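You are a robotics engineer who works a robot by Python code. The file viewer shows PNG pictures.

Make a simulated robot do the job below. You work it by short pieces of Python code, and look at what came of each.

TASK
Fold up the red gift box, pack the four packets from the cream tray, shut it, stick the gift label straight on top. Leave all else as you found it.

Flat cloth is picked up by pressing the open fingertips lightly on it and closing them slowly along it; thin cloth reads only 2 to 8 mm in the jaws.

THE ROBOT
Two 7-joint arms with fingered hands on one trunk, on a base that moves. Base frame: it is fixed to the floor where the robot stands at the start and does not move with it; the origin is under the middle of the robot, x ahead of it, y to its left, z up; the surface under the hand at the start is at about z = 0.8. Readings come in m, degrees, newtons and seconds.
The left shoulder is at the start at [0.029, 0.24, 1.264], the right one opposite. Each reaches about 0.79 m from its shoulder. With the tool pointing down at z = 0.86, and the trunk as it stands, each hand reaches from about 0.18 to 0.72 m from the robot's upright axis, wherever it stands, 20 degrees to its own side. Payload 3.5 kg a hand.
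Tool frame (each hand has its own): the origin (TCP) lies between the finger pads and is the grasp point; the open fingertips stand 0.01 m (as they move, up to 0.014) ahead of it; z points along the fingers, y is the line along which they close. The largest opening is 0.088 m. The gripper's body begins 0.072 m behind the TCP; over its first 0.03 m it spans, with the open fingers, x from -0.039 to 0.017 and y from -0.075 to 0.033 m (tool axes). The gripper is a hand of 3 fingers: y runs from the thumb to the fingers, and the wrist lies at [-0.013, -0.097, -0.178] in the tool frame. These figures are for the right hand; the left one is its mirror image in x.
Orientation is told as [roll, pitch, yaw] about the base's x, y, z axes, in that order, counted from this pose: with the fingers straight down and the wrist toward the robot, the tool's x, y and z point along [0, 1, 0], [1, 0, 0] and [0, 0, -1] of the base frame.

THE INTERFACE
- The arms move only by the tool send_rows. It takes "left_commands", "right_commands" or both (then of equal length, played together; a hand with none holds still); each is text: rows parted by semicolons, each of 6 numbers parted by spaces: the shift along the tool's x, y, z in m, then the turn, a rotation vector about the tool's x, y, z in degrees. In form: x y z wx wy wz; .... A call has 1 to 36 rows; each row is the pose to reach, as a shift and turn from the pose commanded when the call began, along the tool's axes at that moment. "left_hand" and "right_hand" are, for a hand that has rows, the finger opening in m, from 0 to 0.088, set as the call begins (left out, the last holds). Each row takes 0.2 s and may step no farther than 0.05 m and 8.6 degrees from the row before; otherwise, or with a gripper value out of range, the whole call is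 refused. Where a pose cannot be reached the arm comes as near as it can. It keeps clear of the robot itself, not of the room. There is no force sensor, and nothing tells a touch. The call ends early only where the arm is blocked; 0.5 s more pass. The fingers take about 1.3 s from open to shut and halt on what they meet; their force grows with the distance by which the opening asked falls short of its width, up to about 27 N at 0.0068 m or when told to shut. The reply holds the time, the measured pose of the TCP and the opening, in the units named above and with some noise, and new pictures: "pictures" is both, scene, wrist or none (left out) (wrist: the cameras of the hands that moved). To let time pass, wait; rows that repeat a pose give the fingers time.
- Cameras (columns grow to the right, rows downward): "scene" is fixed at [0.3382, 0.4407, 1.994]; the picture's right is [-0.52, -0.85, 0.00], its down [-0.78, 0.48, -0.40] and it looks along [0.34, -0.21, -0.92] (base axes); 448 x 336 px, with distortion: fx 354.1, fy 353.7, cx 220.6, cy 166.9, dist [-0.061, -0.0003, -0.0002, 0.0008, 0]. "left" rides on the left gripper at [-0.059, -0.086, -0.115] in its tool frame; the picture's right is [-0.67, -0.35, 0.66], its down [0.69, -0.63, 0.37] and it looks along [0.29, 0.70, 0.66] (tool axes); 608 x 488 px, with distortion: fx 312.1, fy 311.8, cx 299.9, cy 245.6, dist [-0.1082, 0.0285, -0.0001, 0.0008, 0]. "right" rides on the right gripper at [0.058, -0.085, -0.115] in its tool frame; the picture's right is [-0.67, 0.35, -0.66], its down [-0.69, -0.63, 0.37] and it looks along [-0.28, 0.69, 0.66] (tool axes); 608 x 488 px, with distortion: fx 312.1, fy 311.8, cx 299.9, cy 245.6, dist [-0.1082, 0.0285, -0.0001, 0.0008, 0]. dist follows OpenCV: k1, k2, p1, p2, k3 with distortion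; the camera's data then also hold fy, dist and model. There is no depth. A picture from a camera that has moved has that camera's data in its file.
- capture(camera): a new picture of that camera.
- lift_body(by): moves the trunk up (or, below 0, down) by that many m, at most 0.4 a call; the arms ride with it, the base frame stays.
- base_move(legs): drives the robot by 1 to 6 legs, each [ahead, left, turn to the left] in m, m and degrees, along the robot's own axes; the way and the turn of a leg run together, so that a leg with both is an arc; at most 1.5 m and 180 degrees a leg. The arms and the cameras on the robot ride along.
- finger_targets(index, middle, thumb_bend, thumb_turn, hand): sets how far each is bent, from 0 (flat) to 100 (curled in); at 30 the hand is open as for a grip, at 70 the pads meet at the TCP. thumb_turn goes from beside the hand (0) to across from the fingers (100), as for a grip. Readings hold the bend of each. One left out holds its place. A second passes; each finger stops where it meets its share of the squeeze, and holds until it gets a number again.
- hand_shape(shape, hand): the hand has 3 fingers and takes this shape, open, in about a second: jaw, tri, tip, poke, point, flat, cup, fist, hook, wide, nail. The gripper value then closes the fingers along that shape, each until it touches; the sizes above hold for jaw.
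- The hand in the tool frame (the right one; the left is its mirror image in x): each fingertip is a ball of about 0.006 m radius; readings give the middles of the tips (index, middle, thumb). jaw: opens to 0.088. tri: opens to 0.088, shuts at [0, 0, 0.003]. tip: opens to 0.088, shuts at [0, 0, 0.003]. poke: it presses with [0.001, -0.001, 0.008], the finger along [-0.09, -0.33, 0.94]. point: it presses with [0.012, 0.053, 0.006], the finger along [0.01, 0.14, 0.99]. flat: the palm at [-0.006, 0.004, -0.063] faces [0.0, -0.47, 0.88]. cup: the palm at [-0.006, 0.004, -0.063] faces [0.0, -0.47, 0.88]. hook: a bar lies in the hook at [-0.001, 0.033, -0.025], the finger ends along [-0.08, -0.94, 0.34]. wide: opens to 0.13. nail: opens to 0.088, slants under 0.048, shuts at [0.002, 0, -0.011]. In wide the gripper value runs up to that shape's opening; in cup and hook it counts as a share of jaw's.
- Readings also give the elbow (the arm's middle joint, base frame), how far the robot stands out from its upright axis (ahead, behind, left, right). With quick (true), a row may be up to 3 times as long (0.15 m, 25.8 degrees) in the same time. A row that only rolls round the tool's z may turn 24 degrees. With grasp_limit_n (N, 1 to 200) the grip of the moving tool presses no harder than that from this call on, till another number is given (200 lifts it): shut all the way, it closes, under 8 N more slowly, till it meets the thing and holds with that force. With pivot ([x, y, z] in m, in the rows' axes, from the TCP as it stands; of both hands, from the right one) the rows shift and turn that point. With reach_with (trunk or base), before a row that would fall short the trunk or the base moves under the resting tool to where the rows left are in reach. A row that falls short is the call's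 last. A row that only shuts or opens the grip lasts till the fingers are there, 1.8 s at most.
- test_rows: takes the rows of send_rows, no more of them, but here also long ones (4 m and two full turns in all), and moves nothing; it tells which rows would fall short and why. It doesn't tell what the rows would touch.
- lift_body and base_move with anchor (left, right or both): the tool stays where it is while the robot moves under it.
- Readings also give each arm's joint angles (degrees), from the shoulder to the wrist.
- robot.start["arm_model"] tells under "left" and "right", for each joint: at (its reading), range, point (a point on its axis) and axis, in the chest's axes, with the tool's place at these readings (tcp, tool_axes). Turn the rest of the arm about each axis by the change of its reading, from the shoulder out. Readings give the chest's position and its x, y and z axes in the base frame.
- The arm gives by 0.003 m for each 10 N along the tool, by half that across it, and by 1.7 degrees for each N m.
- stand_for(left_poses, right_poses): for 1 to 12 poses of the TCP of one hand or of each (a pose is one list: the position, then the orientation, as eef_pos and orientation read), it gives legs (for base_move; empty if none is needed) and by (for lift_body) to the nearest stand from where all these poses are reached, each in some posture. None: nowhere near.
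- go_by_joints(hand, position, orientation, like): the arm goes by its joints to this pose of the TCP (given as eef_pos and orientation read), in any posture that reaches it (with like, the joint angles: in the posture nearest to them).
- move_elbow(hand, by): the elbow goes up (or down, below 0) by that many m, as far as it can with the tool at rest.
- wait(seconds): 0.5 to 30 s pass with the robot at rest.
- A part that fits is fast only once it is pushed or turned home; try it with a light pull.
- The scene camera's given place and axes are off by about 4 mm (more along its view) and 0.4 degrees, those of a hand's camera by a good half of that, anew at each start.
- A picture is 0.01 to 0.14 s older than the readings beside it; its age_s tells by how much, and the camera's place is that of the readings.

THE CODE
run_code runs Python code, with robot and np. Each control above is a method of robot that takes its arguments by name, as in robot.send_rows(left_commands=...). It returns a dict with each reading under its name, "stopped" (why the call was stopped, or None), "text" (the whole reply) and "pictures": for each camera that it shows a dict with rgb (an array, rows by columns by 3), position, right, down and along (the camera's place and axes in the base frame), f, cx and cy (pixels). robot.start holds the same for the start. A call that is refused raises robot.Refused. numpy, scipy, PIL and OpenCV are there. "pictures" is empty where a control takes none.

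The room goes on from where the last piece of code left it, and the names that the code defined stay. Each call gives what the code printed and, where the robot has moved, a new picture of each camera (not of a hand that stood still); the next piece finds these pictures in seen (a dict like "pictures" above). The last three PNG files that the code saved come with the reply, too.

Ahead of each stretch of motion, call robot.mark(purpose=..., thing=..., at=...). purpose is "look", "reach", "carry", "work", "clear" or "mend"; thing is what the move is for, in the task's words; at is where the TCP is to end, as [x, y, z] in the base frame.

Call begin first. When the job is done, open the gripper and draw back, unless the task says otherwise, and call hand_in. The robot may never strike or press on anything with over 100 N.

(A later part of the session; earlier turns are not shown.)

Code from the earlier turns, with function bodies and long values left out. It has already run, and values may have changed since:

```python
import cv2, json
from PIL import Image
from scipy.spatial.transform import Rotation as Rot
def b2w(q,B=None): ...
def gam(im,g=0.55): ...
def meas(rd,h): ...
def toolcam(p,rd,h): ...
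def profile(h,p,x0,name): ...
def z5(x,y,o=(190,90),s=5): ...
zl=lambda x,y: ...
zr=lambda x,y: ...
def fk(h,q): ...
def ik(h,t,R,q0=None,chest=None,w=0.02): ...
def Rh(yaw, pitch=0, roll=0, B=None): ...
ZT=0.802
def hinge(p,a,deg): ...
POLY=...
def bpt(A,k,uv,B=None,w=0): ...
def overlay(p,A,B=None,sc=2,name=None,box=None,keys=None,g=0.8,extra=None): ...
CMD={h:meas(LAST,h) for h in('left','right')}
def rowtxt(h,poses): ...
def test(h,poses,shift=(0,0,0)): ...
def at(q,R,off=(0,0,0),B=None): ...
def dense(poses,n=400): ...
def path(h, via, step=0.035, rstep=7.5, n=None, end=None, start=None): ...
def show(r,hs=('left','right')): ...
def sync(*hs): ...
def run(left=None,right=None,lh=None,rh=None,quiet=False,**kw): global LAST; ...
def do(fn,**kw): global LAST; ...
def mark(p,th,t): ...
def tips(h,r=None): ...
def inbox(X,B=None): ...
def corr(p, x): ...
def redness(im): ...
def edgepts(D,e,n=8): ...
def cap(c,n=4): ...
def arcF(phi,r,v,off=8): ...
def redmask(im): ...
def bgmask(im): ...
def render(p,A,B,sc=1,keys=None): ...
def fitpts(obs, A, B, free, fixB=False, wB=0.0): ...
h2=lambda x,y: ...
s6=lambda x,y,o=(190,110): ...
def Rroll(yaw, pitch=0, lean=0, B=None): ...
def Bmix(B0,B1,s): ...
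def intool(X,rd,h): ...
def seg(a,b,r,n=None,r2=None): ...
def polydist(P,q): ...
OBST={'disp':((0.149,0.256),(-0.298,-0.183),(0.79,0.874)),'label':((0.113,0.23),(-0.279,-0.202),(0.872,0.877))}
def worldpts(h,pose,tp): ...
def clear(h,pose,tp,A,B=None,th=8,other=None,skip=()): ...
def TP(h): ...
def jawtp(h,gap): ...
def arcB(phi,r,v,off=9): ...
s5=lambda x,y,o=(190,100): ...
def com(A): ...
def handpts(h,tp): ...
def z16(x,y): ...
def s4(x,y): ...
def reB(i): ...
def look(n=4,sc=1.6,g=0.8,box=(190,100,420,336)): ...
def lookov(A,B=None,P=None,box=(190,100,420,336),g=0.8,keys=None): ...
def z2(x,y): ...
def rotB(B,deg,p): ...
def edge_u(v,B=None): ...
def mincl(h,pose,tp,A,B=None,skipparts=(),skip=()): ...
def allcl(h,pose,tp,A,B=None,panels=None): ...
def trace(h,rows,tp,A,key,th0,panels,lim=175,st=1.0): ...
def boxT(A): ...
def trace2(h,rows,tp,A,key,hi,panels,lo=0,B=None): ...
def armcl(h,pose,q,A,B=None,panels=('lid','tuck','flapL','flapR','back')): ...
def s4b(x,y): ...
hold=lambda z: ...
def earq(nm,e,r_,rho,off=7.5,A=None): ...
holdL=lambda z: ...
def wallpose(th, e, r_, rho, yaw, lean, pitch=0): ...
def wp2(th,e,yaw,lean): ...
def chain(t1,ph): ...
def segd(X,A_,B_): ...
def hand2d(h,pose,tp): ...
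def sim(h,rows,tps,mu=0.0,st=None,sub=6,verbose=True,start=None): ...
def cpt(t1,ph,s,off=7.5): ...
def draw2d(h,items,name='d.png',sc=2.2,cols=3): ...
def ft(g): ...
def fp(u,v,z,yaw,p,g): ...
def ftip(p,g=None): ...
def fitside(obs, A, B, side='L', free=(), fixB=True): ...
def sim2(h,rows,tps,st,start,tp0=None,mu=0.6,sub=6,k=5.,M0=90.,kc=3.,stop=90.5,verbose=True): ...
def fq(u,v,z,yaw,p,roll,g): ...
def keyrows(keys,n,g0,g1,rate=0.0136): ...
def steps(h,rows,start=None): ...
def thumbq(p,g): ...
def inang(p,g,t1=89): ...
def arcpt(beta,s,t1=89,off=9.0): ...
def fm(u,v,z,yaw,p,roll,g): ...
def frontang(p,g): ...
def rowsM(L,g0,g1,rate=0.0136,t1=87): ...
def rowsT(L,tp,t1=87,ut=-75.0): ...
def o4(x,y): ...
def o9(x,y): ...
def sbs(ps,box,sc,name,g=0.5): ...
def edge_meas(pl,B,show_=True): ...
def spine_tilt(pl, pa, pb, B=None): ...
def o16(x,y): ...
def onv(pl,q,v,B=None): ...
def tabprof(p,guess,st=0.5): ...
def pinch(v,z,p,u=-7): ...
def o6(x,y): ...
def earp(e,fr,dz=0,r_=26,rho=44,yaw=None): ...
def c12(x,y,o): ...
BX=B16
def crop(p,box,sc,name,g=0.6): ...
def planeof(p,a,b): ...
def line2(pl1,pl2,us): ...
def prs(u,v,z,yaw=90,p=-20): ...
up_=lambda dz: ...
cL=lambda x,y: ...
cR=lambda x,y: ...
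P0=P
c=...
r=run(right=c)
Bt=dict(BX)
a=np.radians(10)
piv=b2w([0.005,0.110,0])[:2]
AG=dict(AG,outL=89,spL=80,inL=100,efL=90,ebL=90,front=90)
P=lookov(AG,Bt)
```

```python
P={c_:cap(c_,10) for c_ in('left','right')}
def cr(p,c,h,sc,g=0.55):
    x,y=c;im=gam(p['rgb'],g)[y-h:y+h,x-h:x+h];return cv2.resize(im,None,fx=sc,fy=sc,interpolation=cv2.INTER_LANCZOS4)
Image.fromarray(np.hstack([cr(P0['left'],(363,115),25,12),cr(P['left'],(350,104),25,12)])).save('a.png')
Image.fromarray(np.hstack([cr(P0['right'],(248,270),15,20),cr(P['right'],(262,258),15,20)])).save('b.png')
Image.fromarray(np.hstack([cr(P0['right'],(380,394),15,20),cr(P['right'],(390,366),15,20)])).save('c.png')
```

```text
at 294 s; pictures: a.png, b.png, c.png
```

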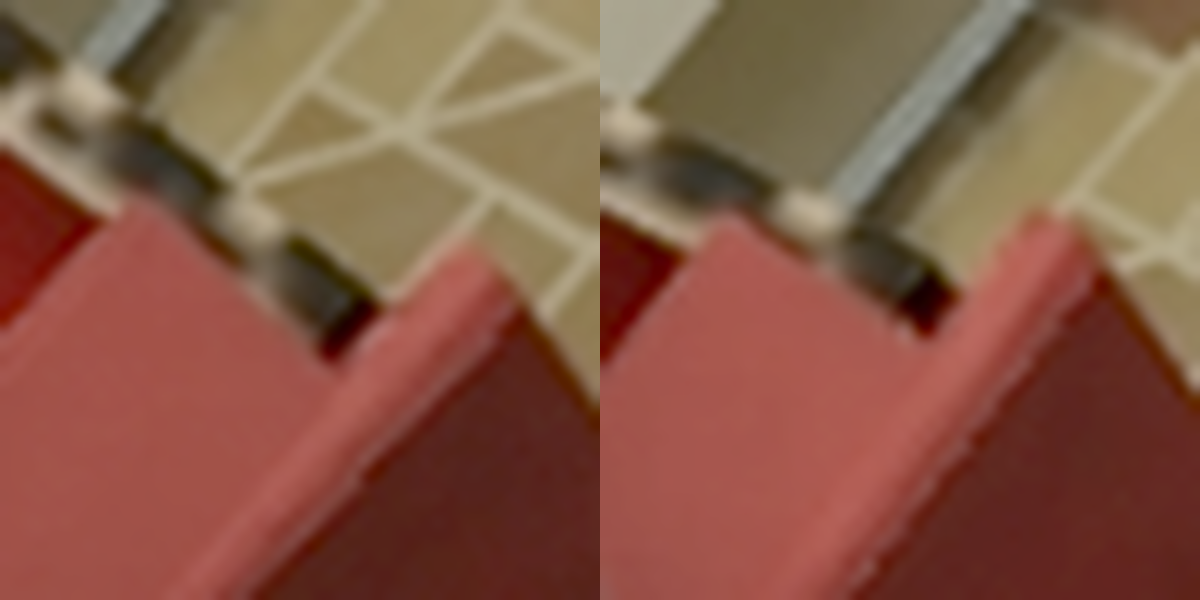

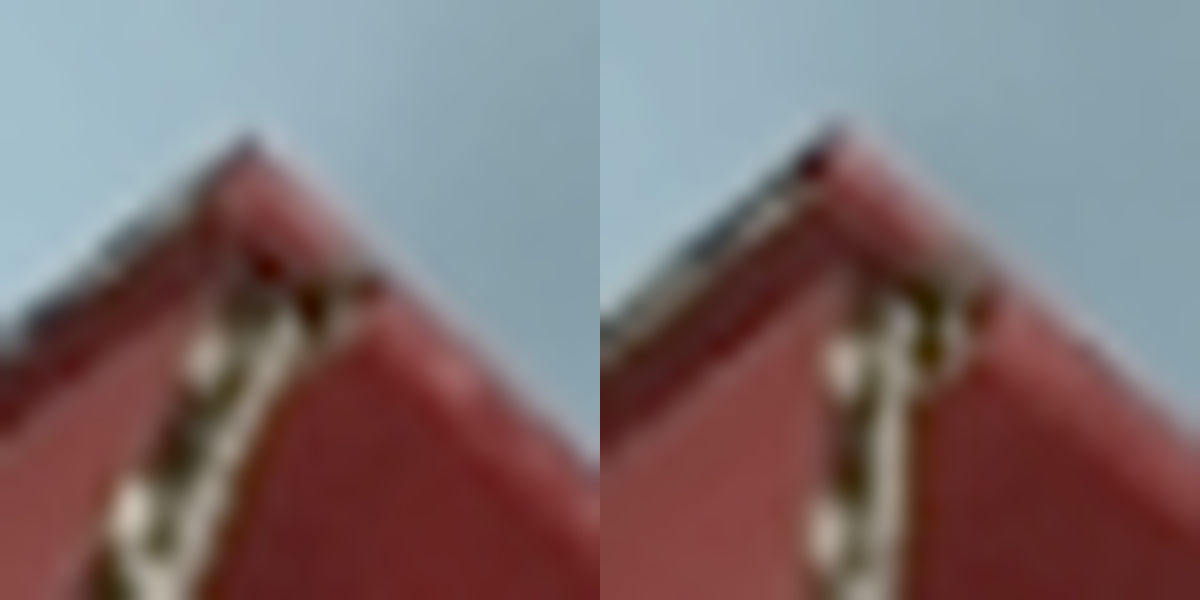

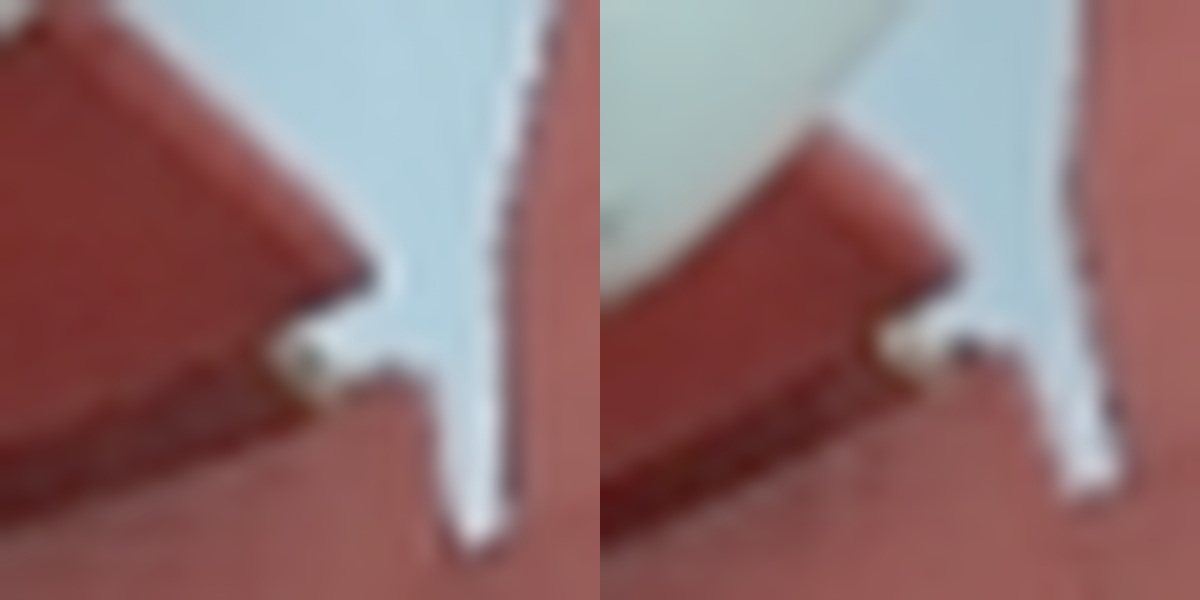

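```python
c=[prs(-41,v,z) for v,z in[(96.8,68.5),(96.2,66.5),(96.2,66.5)]]
mark('work','red gift box: press left side wall top down',c[-1][0])
r=run(right=c)
show(r,['left'])
print(inbox(tips('right')),inbox(tips('left')))
P1=P
P={c_:cap(c_,10) for c_ in('left','right')}
Image.fromarray(np.hstack([cr(P1['left'],(335,125),50,6),cr(P['left'],(335,125),50,6)])).save('a.png')
Image.fromarray(np.hstack([cr(P1['right'],(272,270),30,10),cr(P['right'],(272,270),30,10)])).save('b.png')
```

```text
{"right joints allow a turn about the tool's z of": [50.0, -170.0]}
right pos [0.4316 0.1457 0.8822] box [-43.4  77.   80.2] rpy [-0.6, -22.1, 82.5] err mm [-0.5 -1.2 17. ] deg [ 2.  -0.8 -0.2] gap 0.0235 bend [55.0, 60.0, 59.0, 100.0]
   tips [[5.3, 22.3, 4.1], [-8.8, 16.0, 2.6], [0.0, -18.8, 1.8]] q [34.6, 15.8, -54.3, 87.7, 77.2, -45.6, -24.4]
left pos [0.4838 0.1783 0.8228] box [  4.2 116.1  20.8] rpy [0.3, 9.9, -97.4] err mm [ 0.9 -2.2  2.2] deg [-0.1 -0.3  0. ] gap 0.0128 bend [61.0, 61.0, 72.0, 100.0]
   tips [[-5.3, 17.0, 1.4], [9.3, 15.7, 2.8], [-1.3, 0.3, 0.5]] q [43.5, 40.7, -59.9, 81.5, 102.0, -71.0, -41.4]
[[-48.6  99.2  84.7]
 [-34.5  92.8  83.9]
 [-43.4  60.2  71.5]] [[ -1.1  99.6  16.5]
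 [ 13.5 101.1  15.4]
 [  2.9 115.9  20.2]]
at 295 s; pictures: scene, a.png, b.png
```

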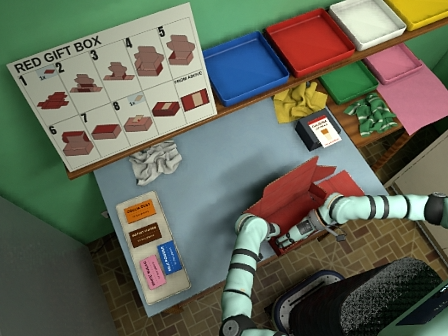

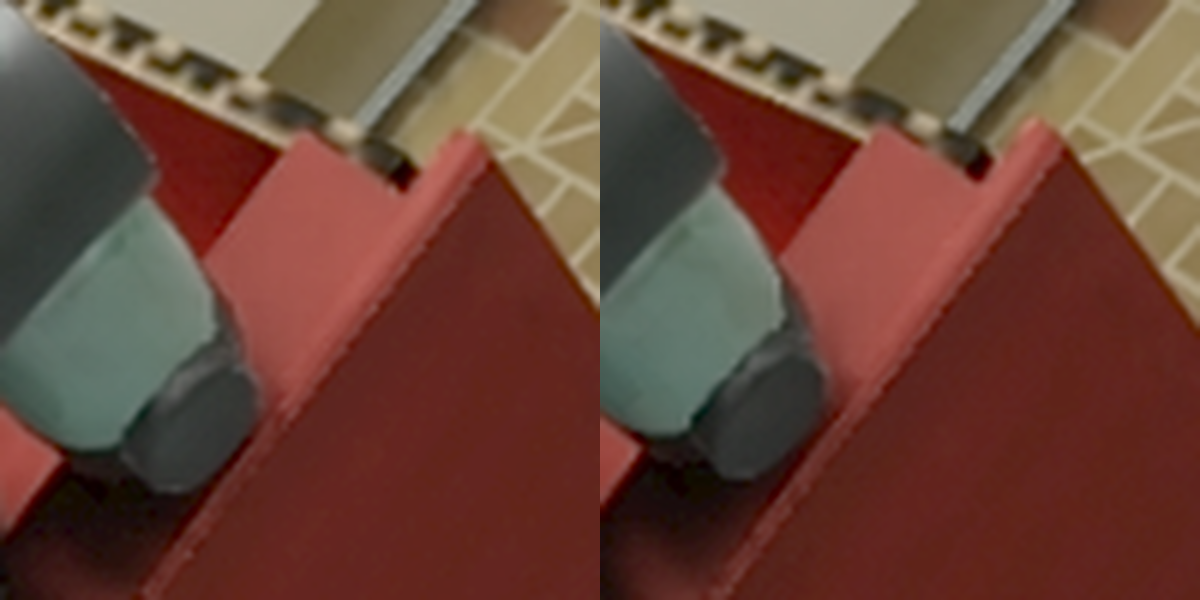

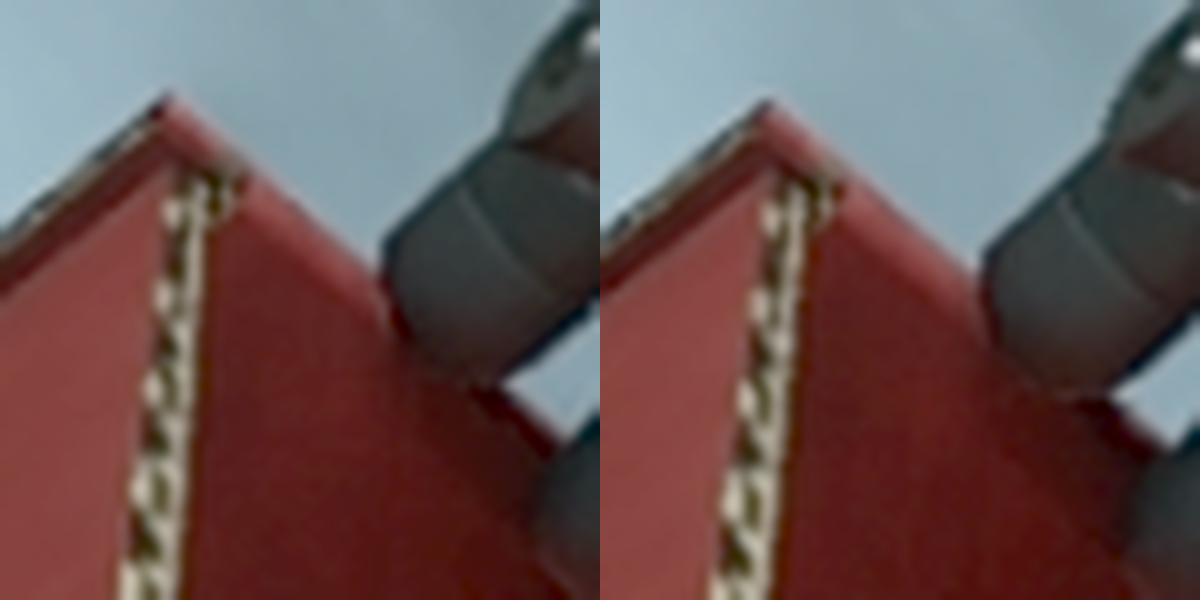

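```python
c=[prs(-41,v,z) for v,z in[(98,74),(100,84),(100,96)]]
hov=at((-62,-70,128),Rh(72,-22))
c+=path('right',[prs(-43,80,116),at((-52,0,126),Rh(82,-21)),hov],start=c[-1],step=0.04)
tL,RL=CMD['left'];pv=b2w([0.005,0.110,ZT+0.02])
def rotL(deg,dz,du=0,dv=0):
    Q=Rot.from_euler('z',deg,degrees=True).as_matrix();d=b2w([du/1000,dv/1000,0])-b2w([0,0,0])
    return (pv+Q@(tL-pv)+d+np.array([0,0,dz/1000]),Q@RL)
l=[rotL(0,0)]*3+[rotL(-0.7*i,min(3.5,1.2*i),-1.0*i) for i in range(1,6)]
print(len(c),len(l),test('right',c))
mark('carry','red gift box: right side panel over the table edge',l[-1][0])
r=run(right=c,left=l)
Bt=dict(BX);a=np.radians(-3.5)
piv=pv[:2];Bt['a']=BX['a']+a;Bt['c']=piv+np.array([[np.cos(a),-np.sin(a)],[np.sin(a),np.cos(a)]])@(BX['c']-piv)+[-0.005,0]
P=lookov(AG,Bt)
```

```text
8 8 ['every row is in reach']
{"left joints allow a turn about the tool's z of": [170.0, -150.0], "right joints allow a turn about the tool's z of": [60.0, -330.0]}
left pos [0.4783 0.1817 0.823 ] box [ -1.7 118.8  21. ] rpy [0.2, 9.8, -100.6] err mm [-0.2  0.5 -1.1] deg [-0.2 -0.2  0.3] gap 0.0128 bend [61.0, 61.0, 72.0, 100.0]
   tips [[-6.3, 17.1, 2.1], [8.5, 16.7, 2.2], [-1.3, 0.3, 0.5]] q [43.3, 41.3, -60.0, 82.7, 103.2, -72.4, -43.7]
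right pos [0.3936 0.0025 0.9288] box [-62.4 -69.9 126.8] rpy [0.0, -21.8, 64.4] err mm [-0.4  0.1 -1.2] deg [-0.2  0.1 -0.1] gap 0.0227 bend [60.0, 58.0, 60.0, 100.0]
   tips [[4.6, 16.6, 3.1], [-9.2, 19.8, 2.9], [0.0, -18.8, 1.8]] q [13.6, 37.0, -41.7, 123.3, 58.9, -51.6, 2.5]
at 298 s; pictures: scene, right, left, s.png, l.png, r.png
```

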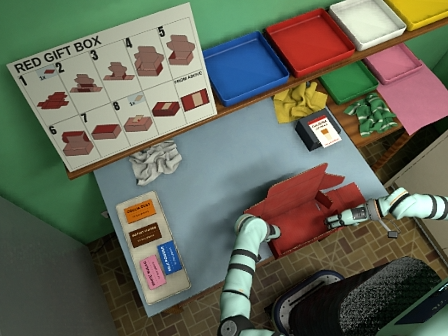

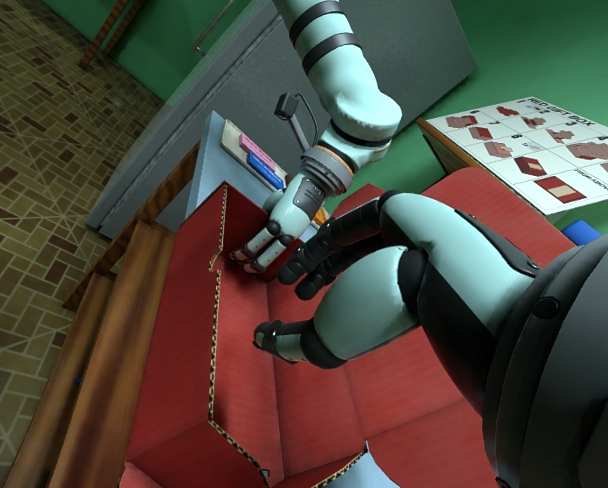

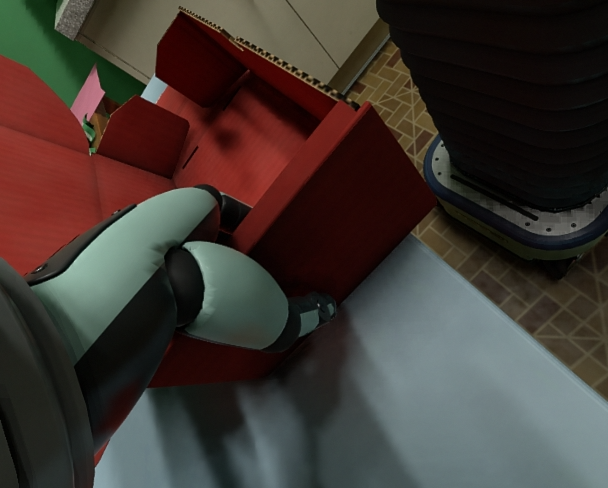

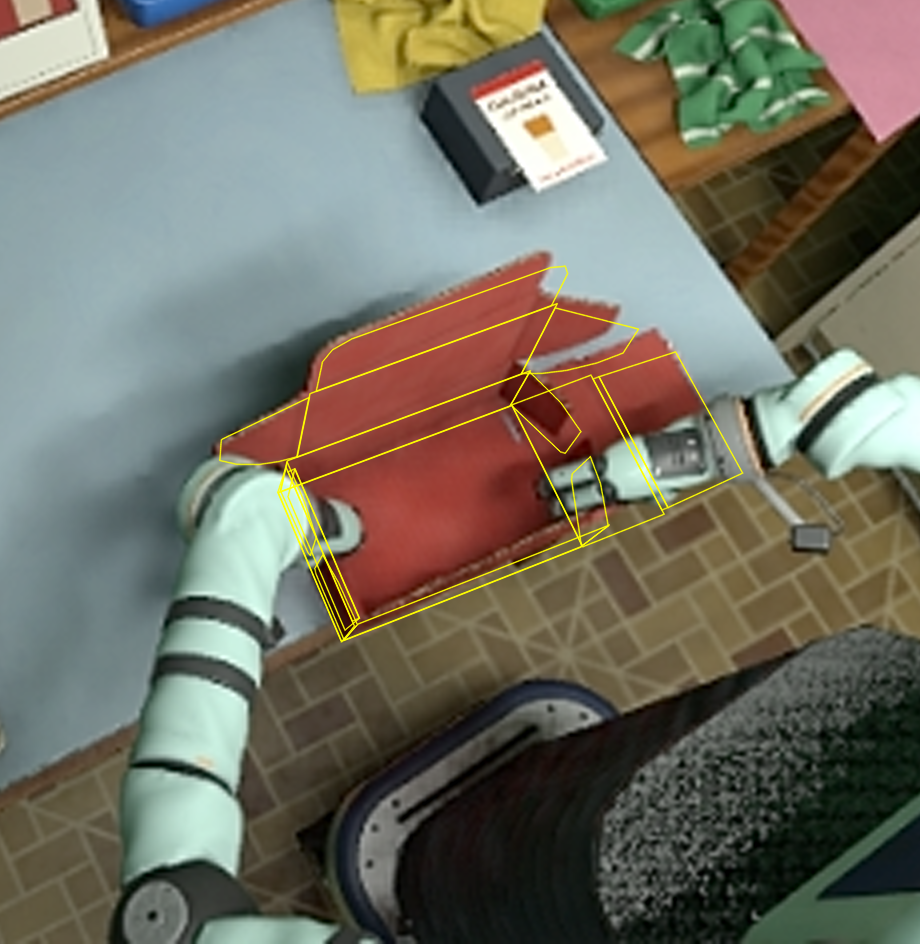

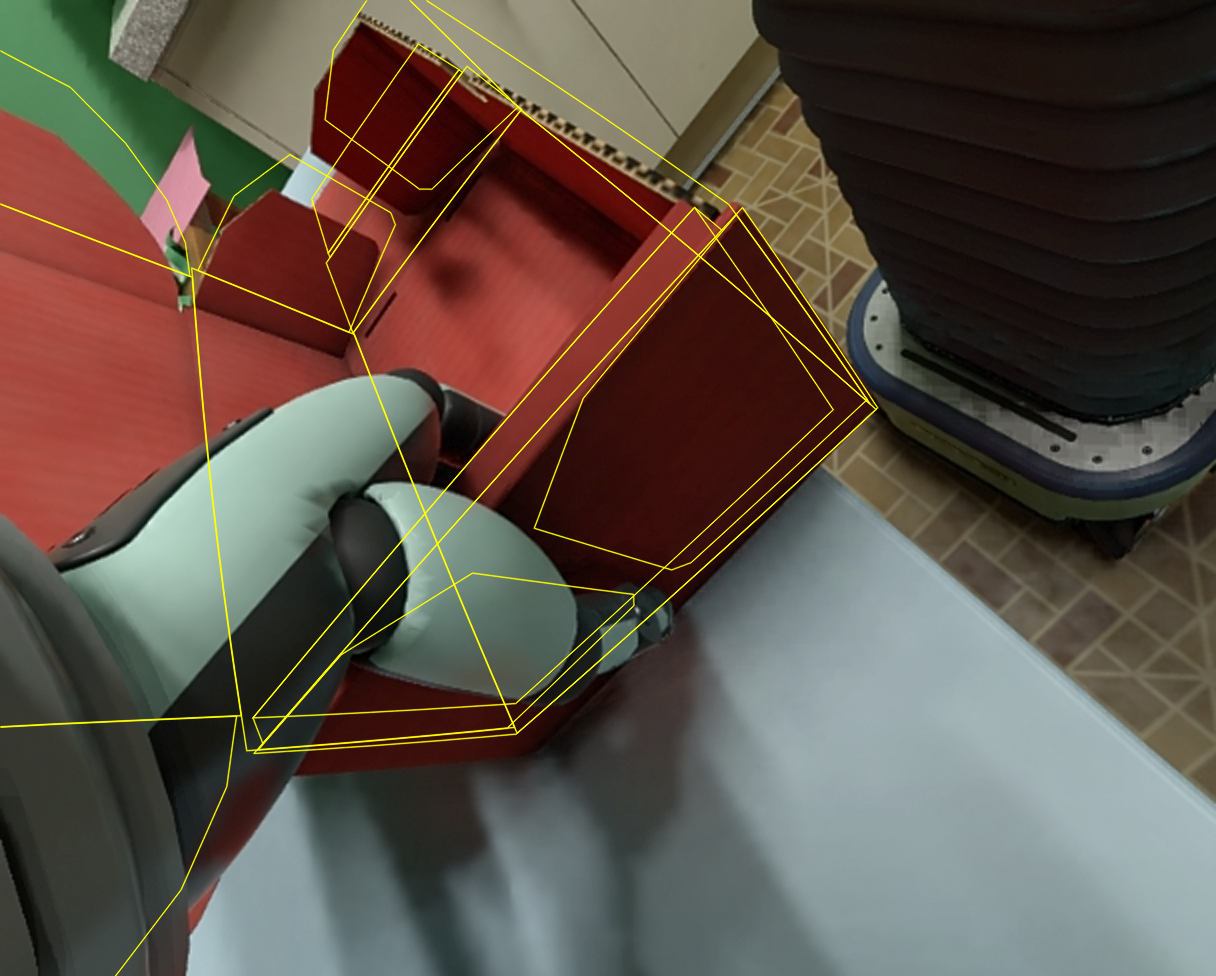

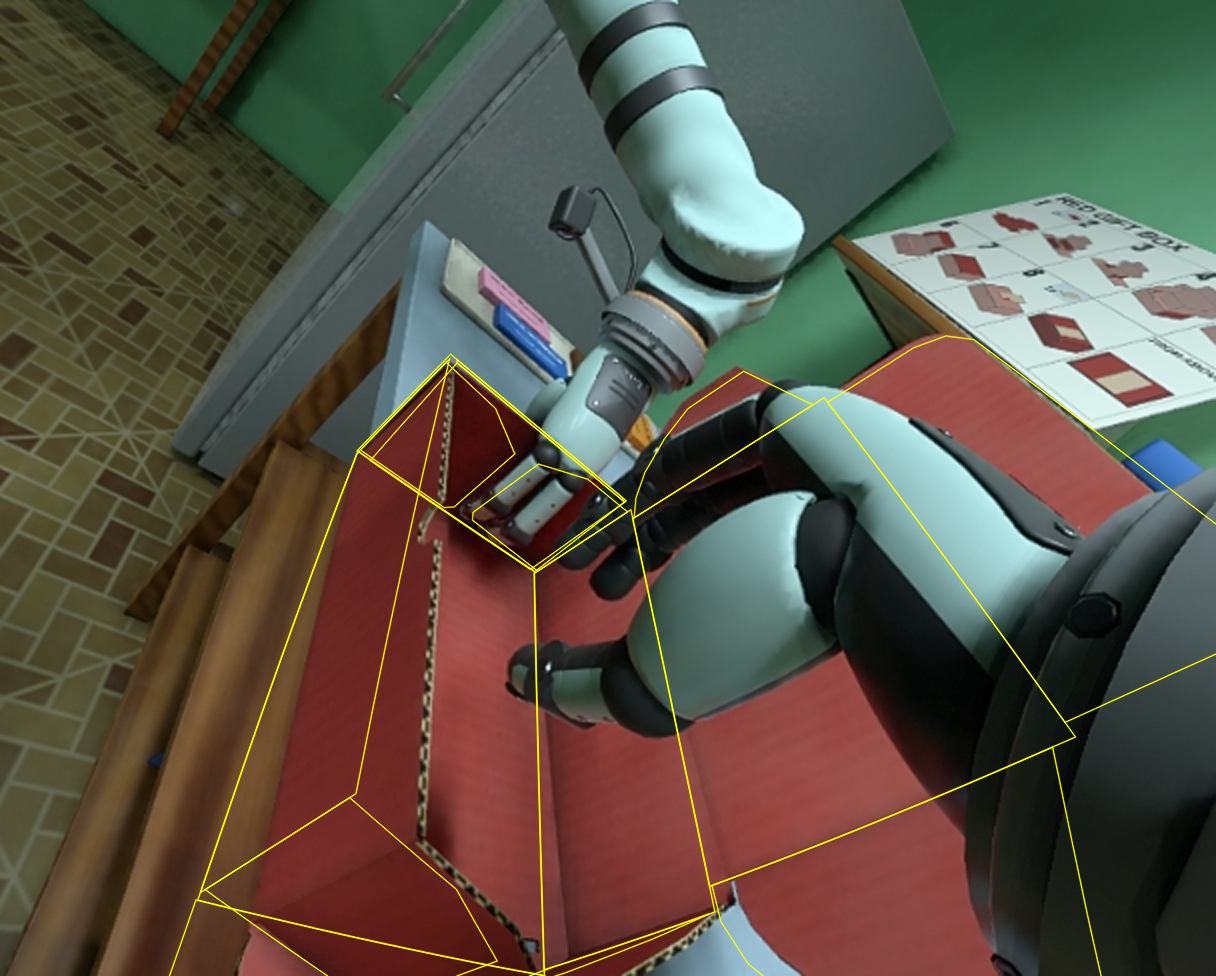

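```python
for k in POLY: print(k,np.array(POLY[k]).round(1).tolist())
print(OBST)
```

```text
base [[-67.5, -112.5], [67.5, -112.5], [67.5, 112.5], [-67.5, 112.5]]
front [[-146.0, -110.5], [-67.5, -110.5], [-67.5, 110.5], [-146.0, 110.5]]
back [[146.0, -110.5], [67.5, -110.5], [67.5, 110.5], [146.0, 110.5]]
lid [[146, -102], [274, -102], [274, 102], [146, 102]]
tuck [[274, -97], [325, -97], [340, -91], [347, -77], [347, 77], [340, 91], [325, 97], [274, 97]]
ebL [[70.5, 110.5], [70.5, 169.0], [75.0, 173.0], [127.0, 173.0], [141.0, 146.0], [143.5, 110.5]]
efL [[-70.5, 110.5], [-70.5, 169.0], [-75.0, 173.0], [-127.0, 173.0], [-141.0, 146.0], [-143.5, 110.5]]
flapL [[147, 102], [151, 118], [161, 136], [180, 156], [202, 171], [245, 171], [267, 102]]
outL [[-68.0, 112.5], [68.0, 112.5], [68.0, 192.0], [-68.0, 192.0]]
spL [[-64, 192], [64, 192], [64, 198], [-64, 198]]
inL [[-64.0, 198.0], [64.0, 198.0], [60.5, 275.0], [-60.5, 275.0]]
ebR [[70.5, -110.5], [70.5, -169.0], [75.0, -173.0], [127.0, -173.0], [141.0, -146.0], [143.5, -110.5]]
efR [[-70.5, -110.5], [-70.5, -169.0], [-75.0, -173.0], [-127.0, -173.0], [-141.0, -146.0], [-143.5, -110.5]]
flapR [[147, -102], [151, -118], [161, -136], [180, -156], [202, -171], [245, -171], [267, -102]]
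outR [[-68.0, -112.5], [68.0, -112.5], [68.0, -192.0], [-68.0, -192.0]]
spR [[-64, -192], [64, -192], [64, -198], [-64, -198]]
inR [[-64.0, -198.0], [64.0, -198.0], [60.5, -275.0], [-60.5, -275.0]]
{'disp': ((0.149, 0.256), (-0.298, -0.183), (0.79, 0.874)), 'label': ((0.113, 0.23), (-0.279, -0.202), (0.872, 0.877))}
at 298 s; pictures: none, as the robot has not moved
```

```python
obs=[(P['right'],z2(420,842),'front',(-146,-110.5)),(P['right'],z2(452,366),'front',(-146,110.5)),(P['right'],z2(568,957),'base',(67.5,-110.5)),
(P['right'],z2(733,906),'back',(146,-110.5)),(P['left'],z2(345,357),'base',(67.5,-110.5)),(P['left'],z2(361,18),'front',(-146,-110.5)),
(P['scene'],s4(653,329),'inR',(60.5,-275)),(P['right'],z2(300,680),'base',((-68.5,-110),(-68.5,110)))]
A17,B17=fitpts(obs,AG,Bt,['front','back'])
print([round(edge_u(v,B17),1) for v in(-275,-245,-112,0,112)])
overlay(P['right'],A17,B17,2,'r.png',g=0.8);overlay(P['left'],A17,B17,2,'l.png',g=0.8)
```

```text
c [0.4594 0.0642] yaw -6.8 {'front': 92.6, 'back': 85.9} res [1.8 0.4 0.7 1.7 2.9 5.1 2.7 1.9]
[np.float64(-36.2), np.float64(-37.0), np.float64(-40.5), np.float64(-43.4), np.float64(-46.3)]
at 298 s; pictures: r.png, l.png
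```

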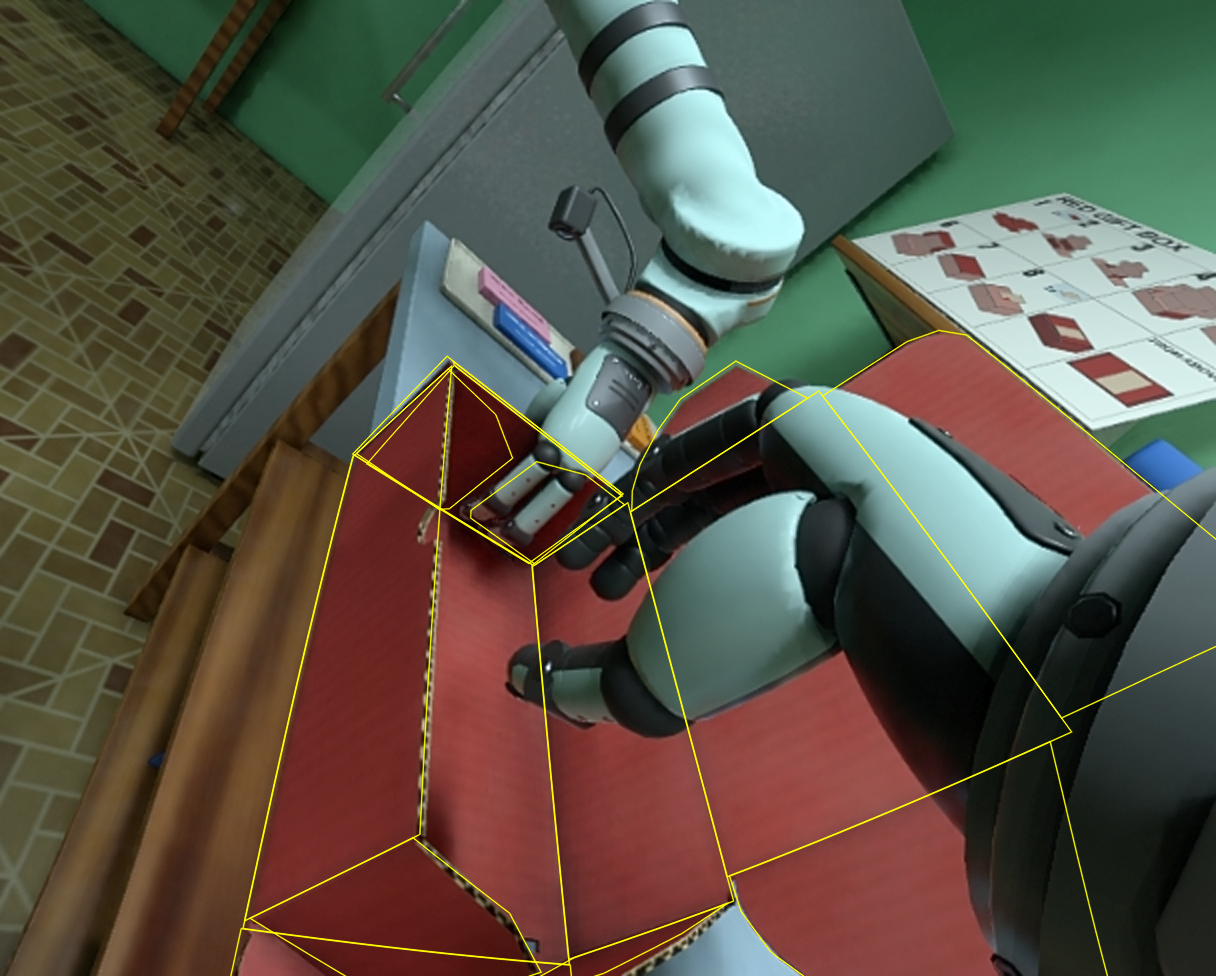

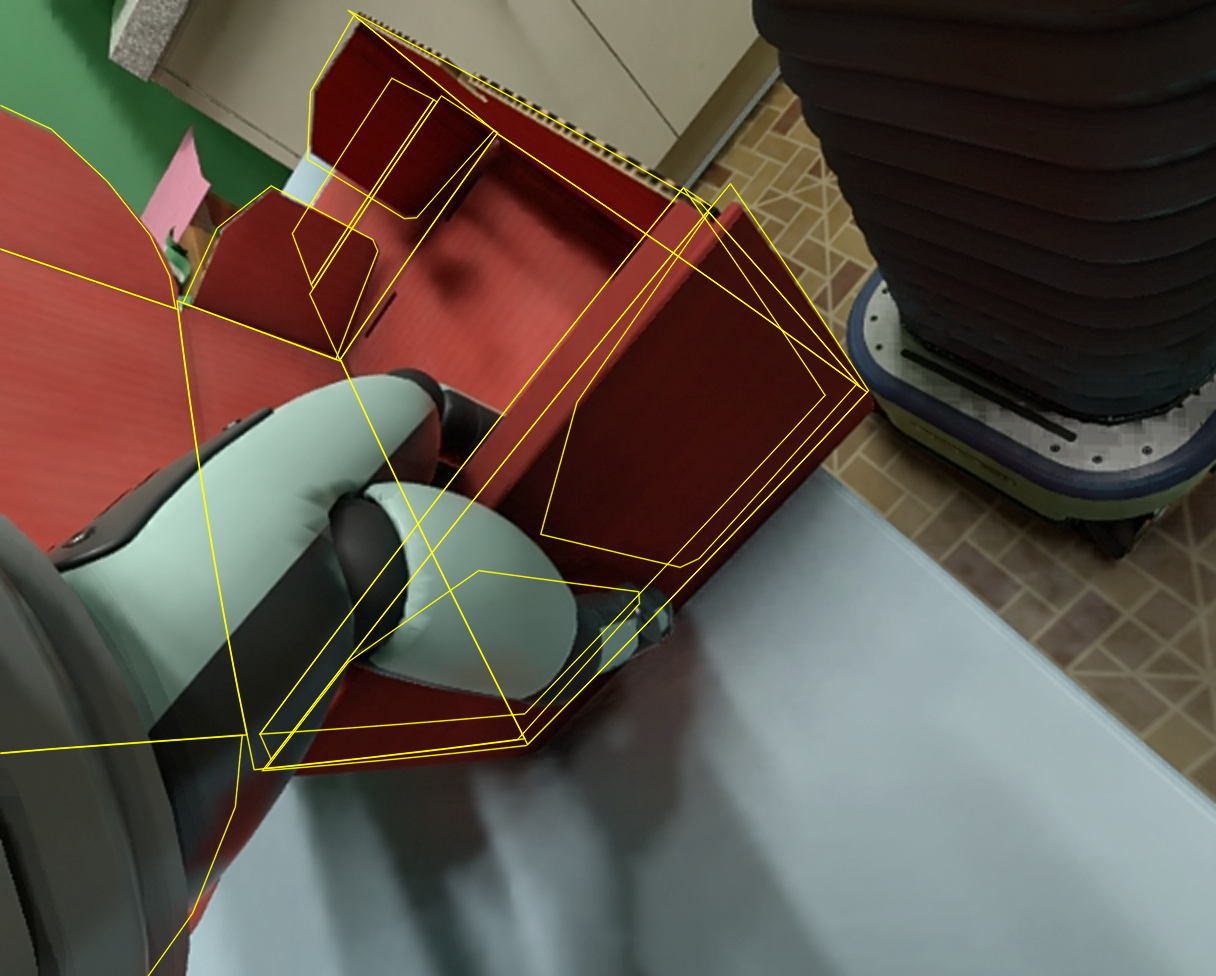

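```python
BX=B17;AG=A17
tL,RL=CMD['left'];pv=b2w([0.003,0.110,ZT+0.02])
l=[rotL(-1.3,0,-0.5),rotL(-2.6,0,-1)]
mark('carry','red gift box: right side panel over the table edge',l[-1][0])
r=run(left=l,quiet=True)
P0={c_:cap(c_,6) for c_ in('left','right')}
mark('clear','red gift box: left side wall',l[-1][0])
r=run(left=[l[-1]],lh=0.032)
print(inbox(tips('left')))
P={c_:cap(c_,6) for c_ in('scene','left','right')}
Image.fromarray(np.hstack([cr(P0['right'],(250,245),60,5,0.45),cr(P['right'],(250,245),60,5,0.45)])).save('a.png')
Image.fromarray(np.hstack([cr(P0['left'],(340,190),120,2.5),cr(P['left'],(340,190),120,2.5)])).save('b.png')
```

```text
{"left joints allow a turn about the tool's z of": [170.0, -160.0]}
{"left joints allow a turn about the tool's z of": [170.0, -160.0]}
left pos [0.478  0.1815 0.8243] box [  4.6 118.7  22.3] rpy [0.0, 10.1, -103.4] err mm [0.2 0.3 0.2] deg [ 0.1 -0.   0.2] gap 0.0396 bend [50.0, 50.0, 53.0, 100.0]
   tips [[-4.4, 28.5, 4.3], [9.7, 27.8, 3.0], [0.3, -22.5, 3.1]] q [43.9, 40.9, -60.3, 81.9, 104.8, -74.3, -45.9]
[[ -2.9  92.1  13.1]
 [ 11.2  90.9  14.5]
 [  7.5 141.2  23.2]]
at 301 s; pictures: scene, left, a.png, b.png
```

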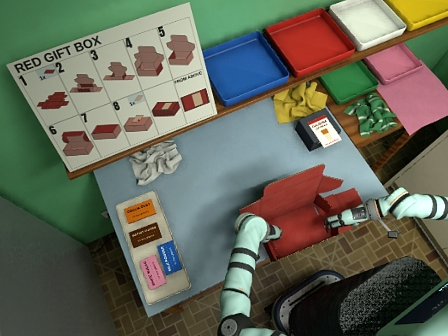

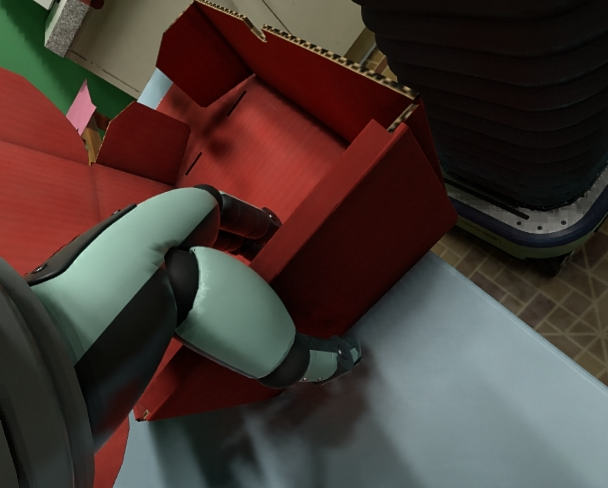

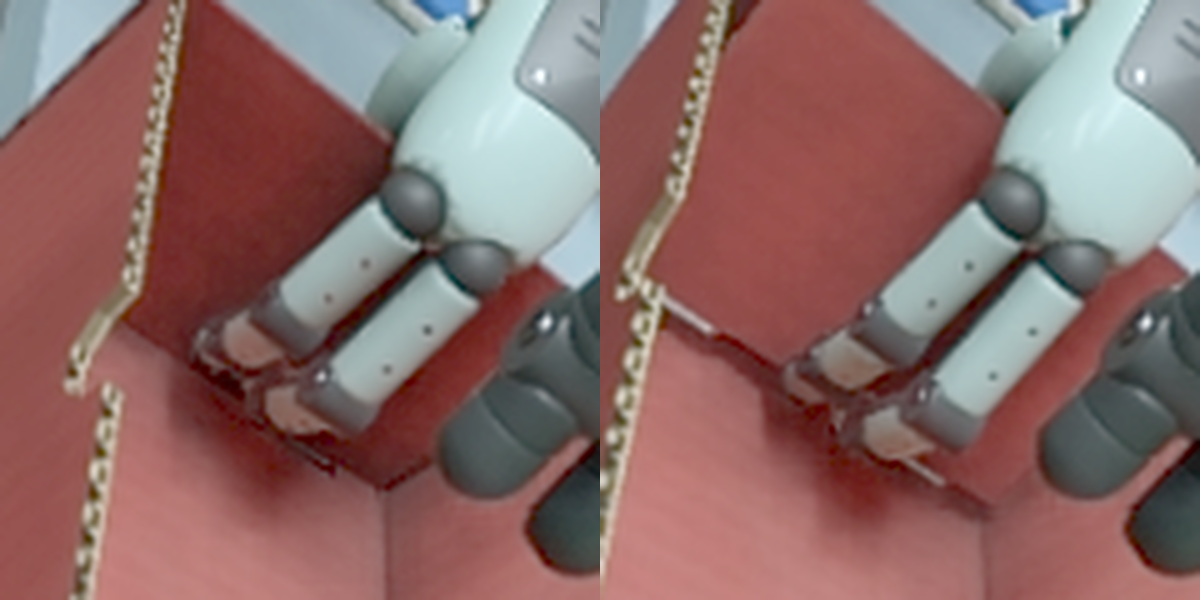

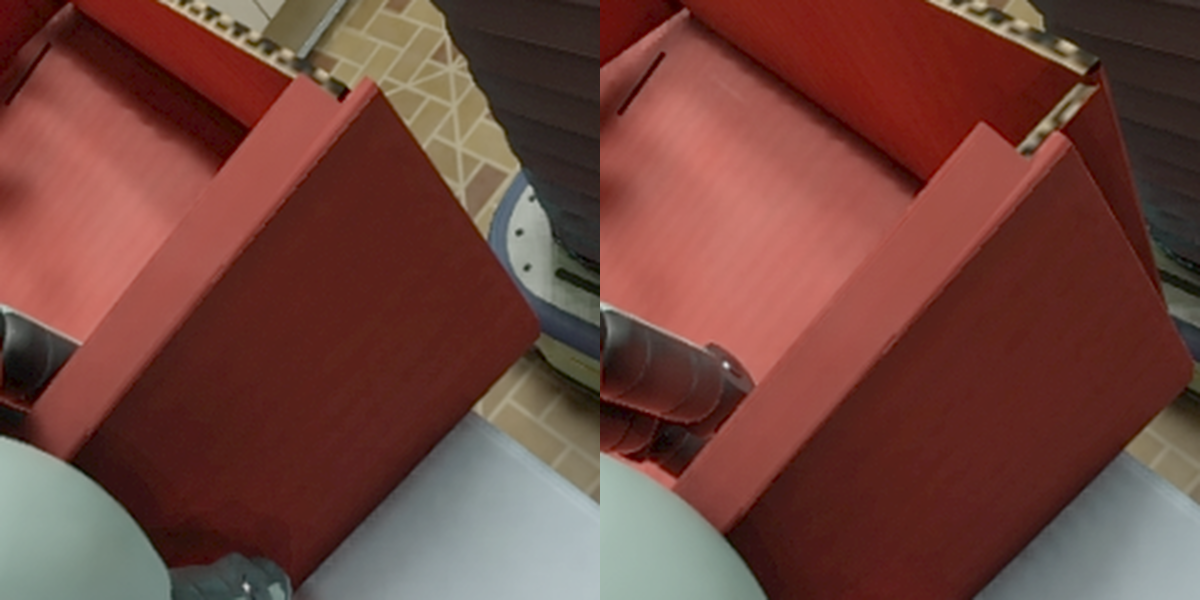

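```python
Bt=dict(BX);a=np.radians(-2.6);piv=pv[:2];Bt['a']=BX['a']+a;Bt['c']=piv+np.array([[np.cos(a),-np.sin(a)],[np.sin(a),np.cos(a)]])@(BX['c']-piv)+[-0.001,0.006]
A=dict(AG,front=78,back=80,outL=85,spL=80,inL=85)
P=lookov(A,Bt)
```

```text
at 301 s; pictures: s.png, l.png, r.png
```

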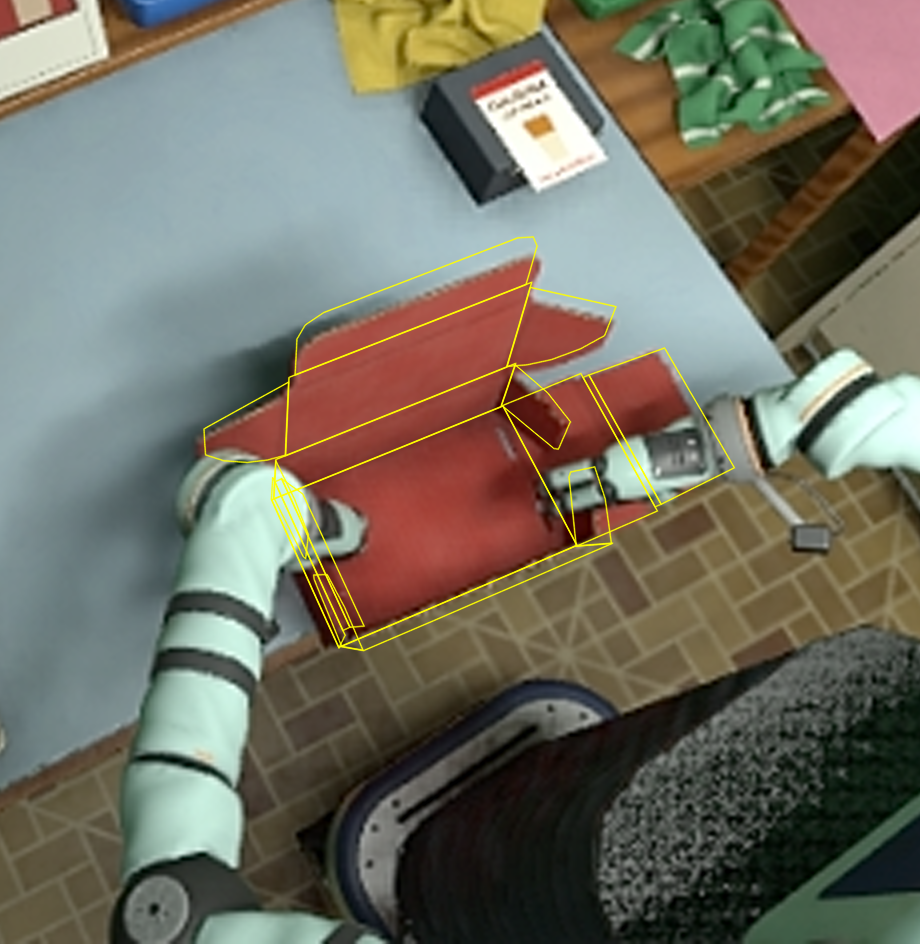

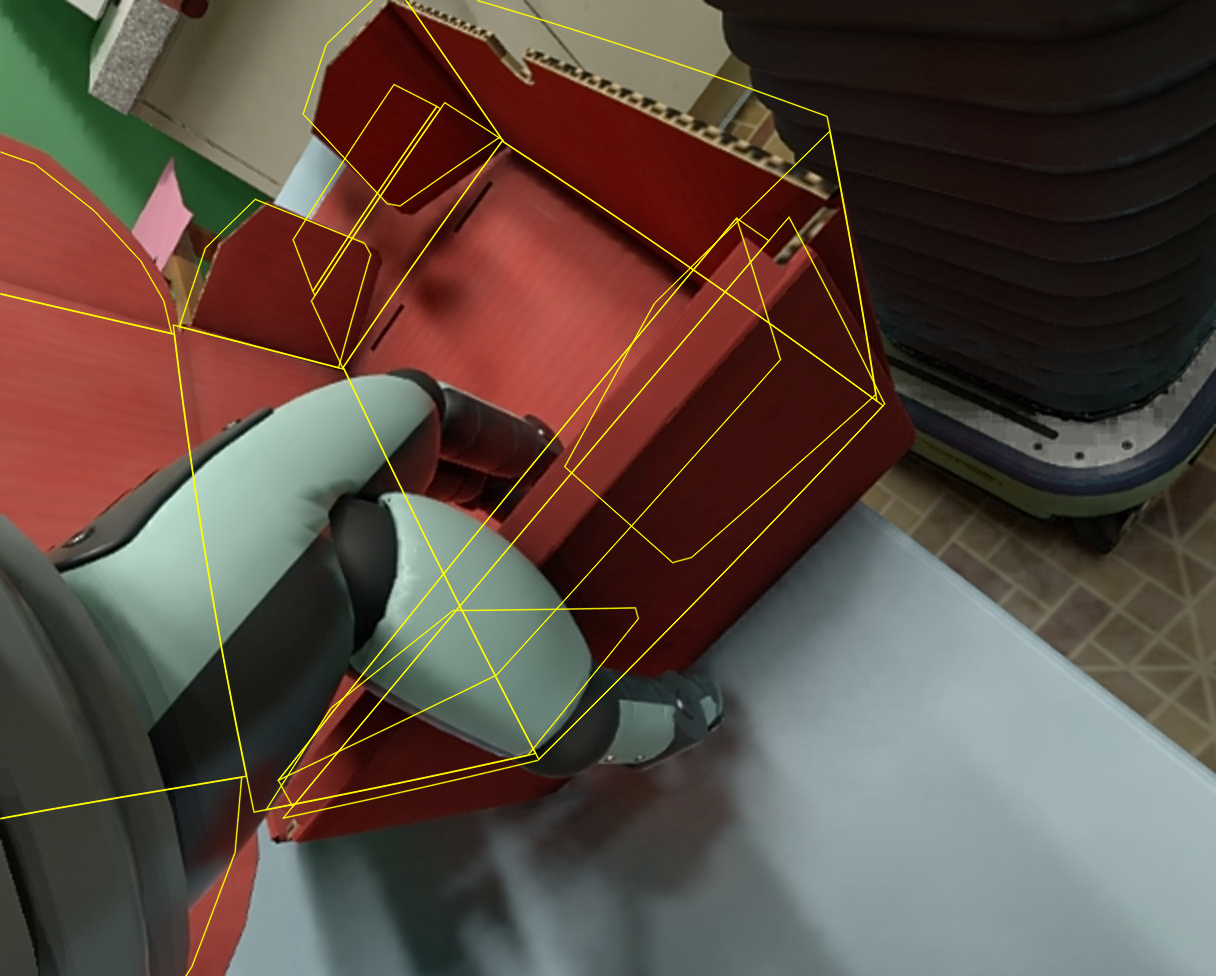

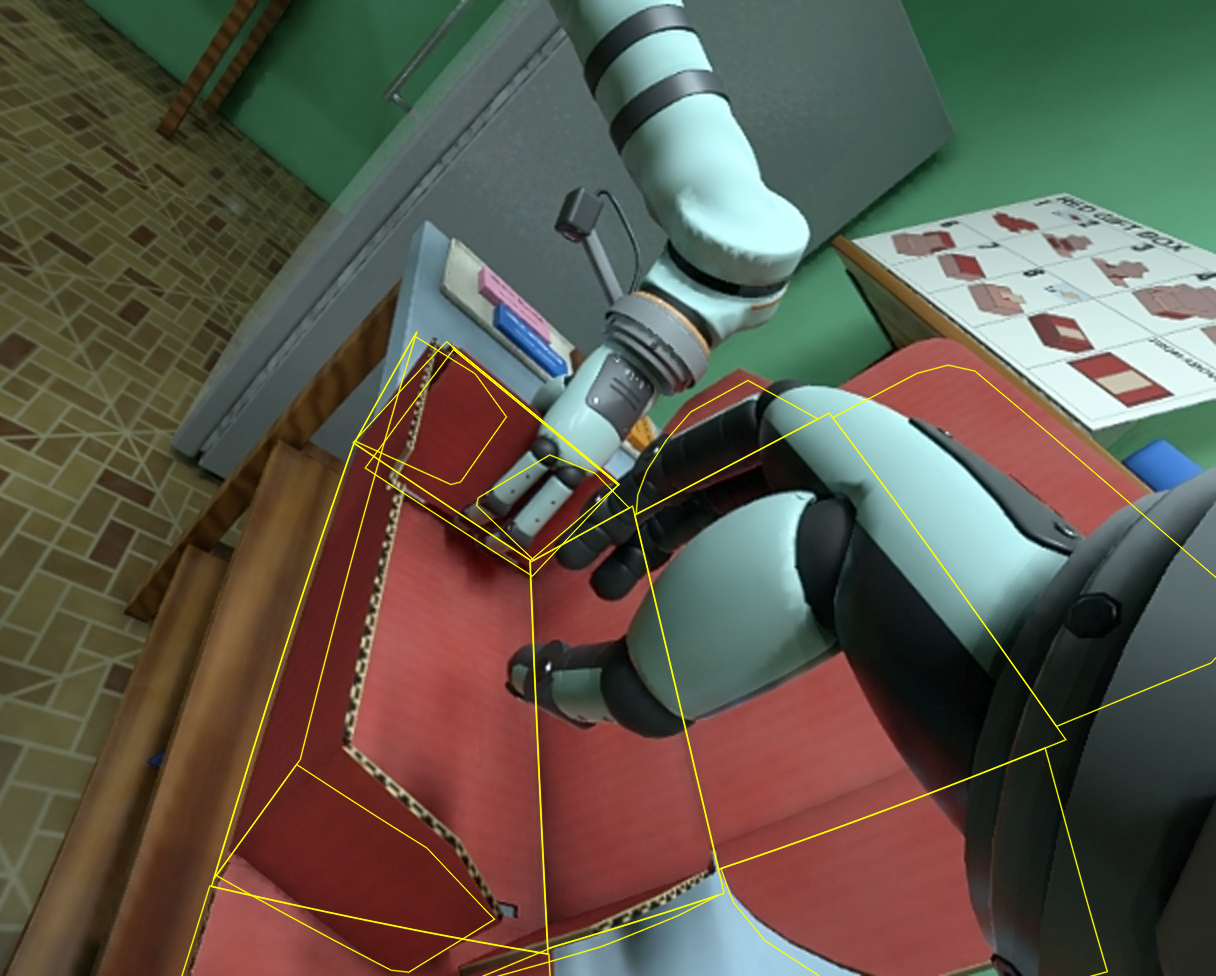

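```python
obs=[(P['right'],z2(347,747),'front',(-146,-110.5)),(P['right'],z2(435,340),'front',(-146,110.5)),(P['right'],z2(714,865),'back',(146,-110.5)),
(P['right'],z2(548,880),'base',((67.5,-110),(67.5,110))),(P['left'],z2(350,375),'base',((67.5,-110),(67.5,110))),(P['left'],z2(393,1),'front',(-146,-110.5)),(P['left'],z2(836,187),'front',(-146,110.5)),
(P['left'],z2(490,183),'base',(-49,-107)),(P['left'],z2(457,231),'base',(-21.5,-107)),(P['left'],z2(403,307),'base',(21.5,-107)),(P['left'],z2(373,349),'base',(49,-107)),
(P['scene'],s4(656,351),'inR',(60.5,-275)),(P['left'],z2(915,432),'base',(-68,114)),(P['right'],z2(507,910),'base',(46,-107))]
A18,B18=fitpts(obs,A,Bt,['front','back'])
print([round(edge_u(v,B18),1) for v in(-275,-245,-112,0,112)])
A18=fitside([(P['left'],z2(738,219),'spL',(-64,198)),(P['left'],z2(812,243),'outL',(-68,192)),(P['right'],z2(450,345),'spL',(-64,198)),(P['right'],z2(421,501),'inL',(-22,276.5)),(P['right'],z2(507,551),'inL',(48,276.5))],A18,B18)
overlay(P['right'],A18,B18,2,'r.png',g=0.8);overlay(P['left'],A18,B18,2,'l.png',g=0.8)
print(inbox(tips('left'),B18),inbox(CMD['left'][0],B18))
```

```text
c [0.4551 0.0796] yaw -9.66 {'front': 84.5, 'back': 82.8} res [3.3 2.7 0.7 1.9 1.3 5.5 1.7 0.2 1.4 0.9 1.8 1.  0.3 1. ]
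[np.float64(-16.9), np.float64(-19.2), np.float64(-29.3), np.float64(-37.8), np.float64(-46.4)]
[ 89.  169.7] [2.5 2.2 2.5 2.8 4.1]
[[ -0.7  77.4  13.1]
 [ 13.4  76.9  14.5]
 [  7.2 126.9  23.2]] [  5.4 103.9  22.1]
at 301 s; pictures: r.png, l.png
```

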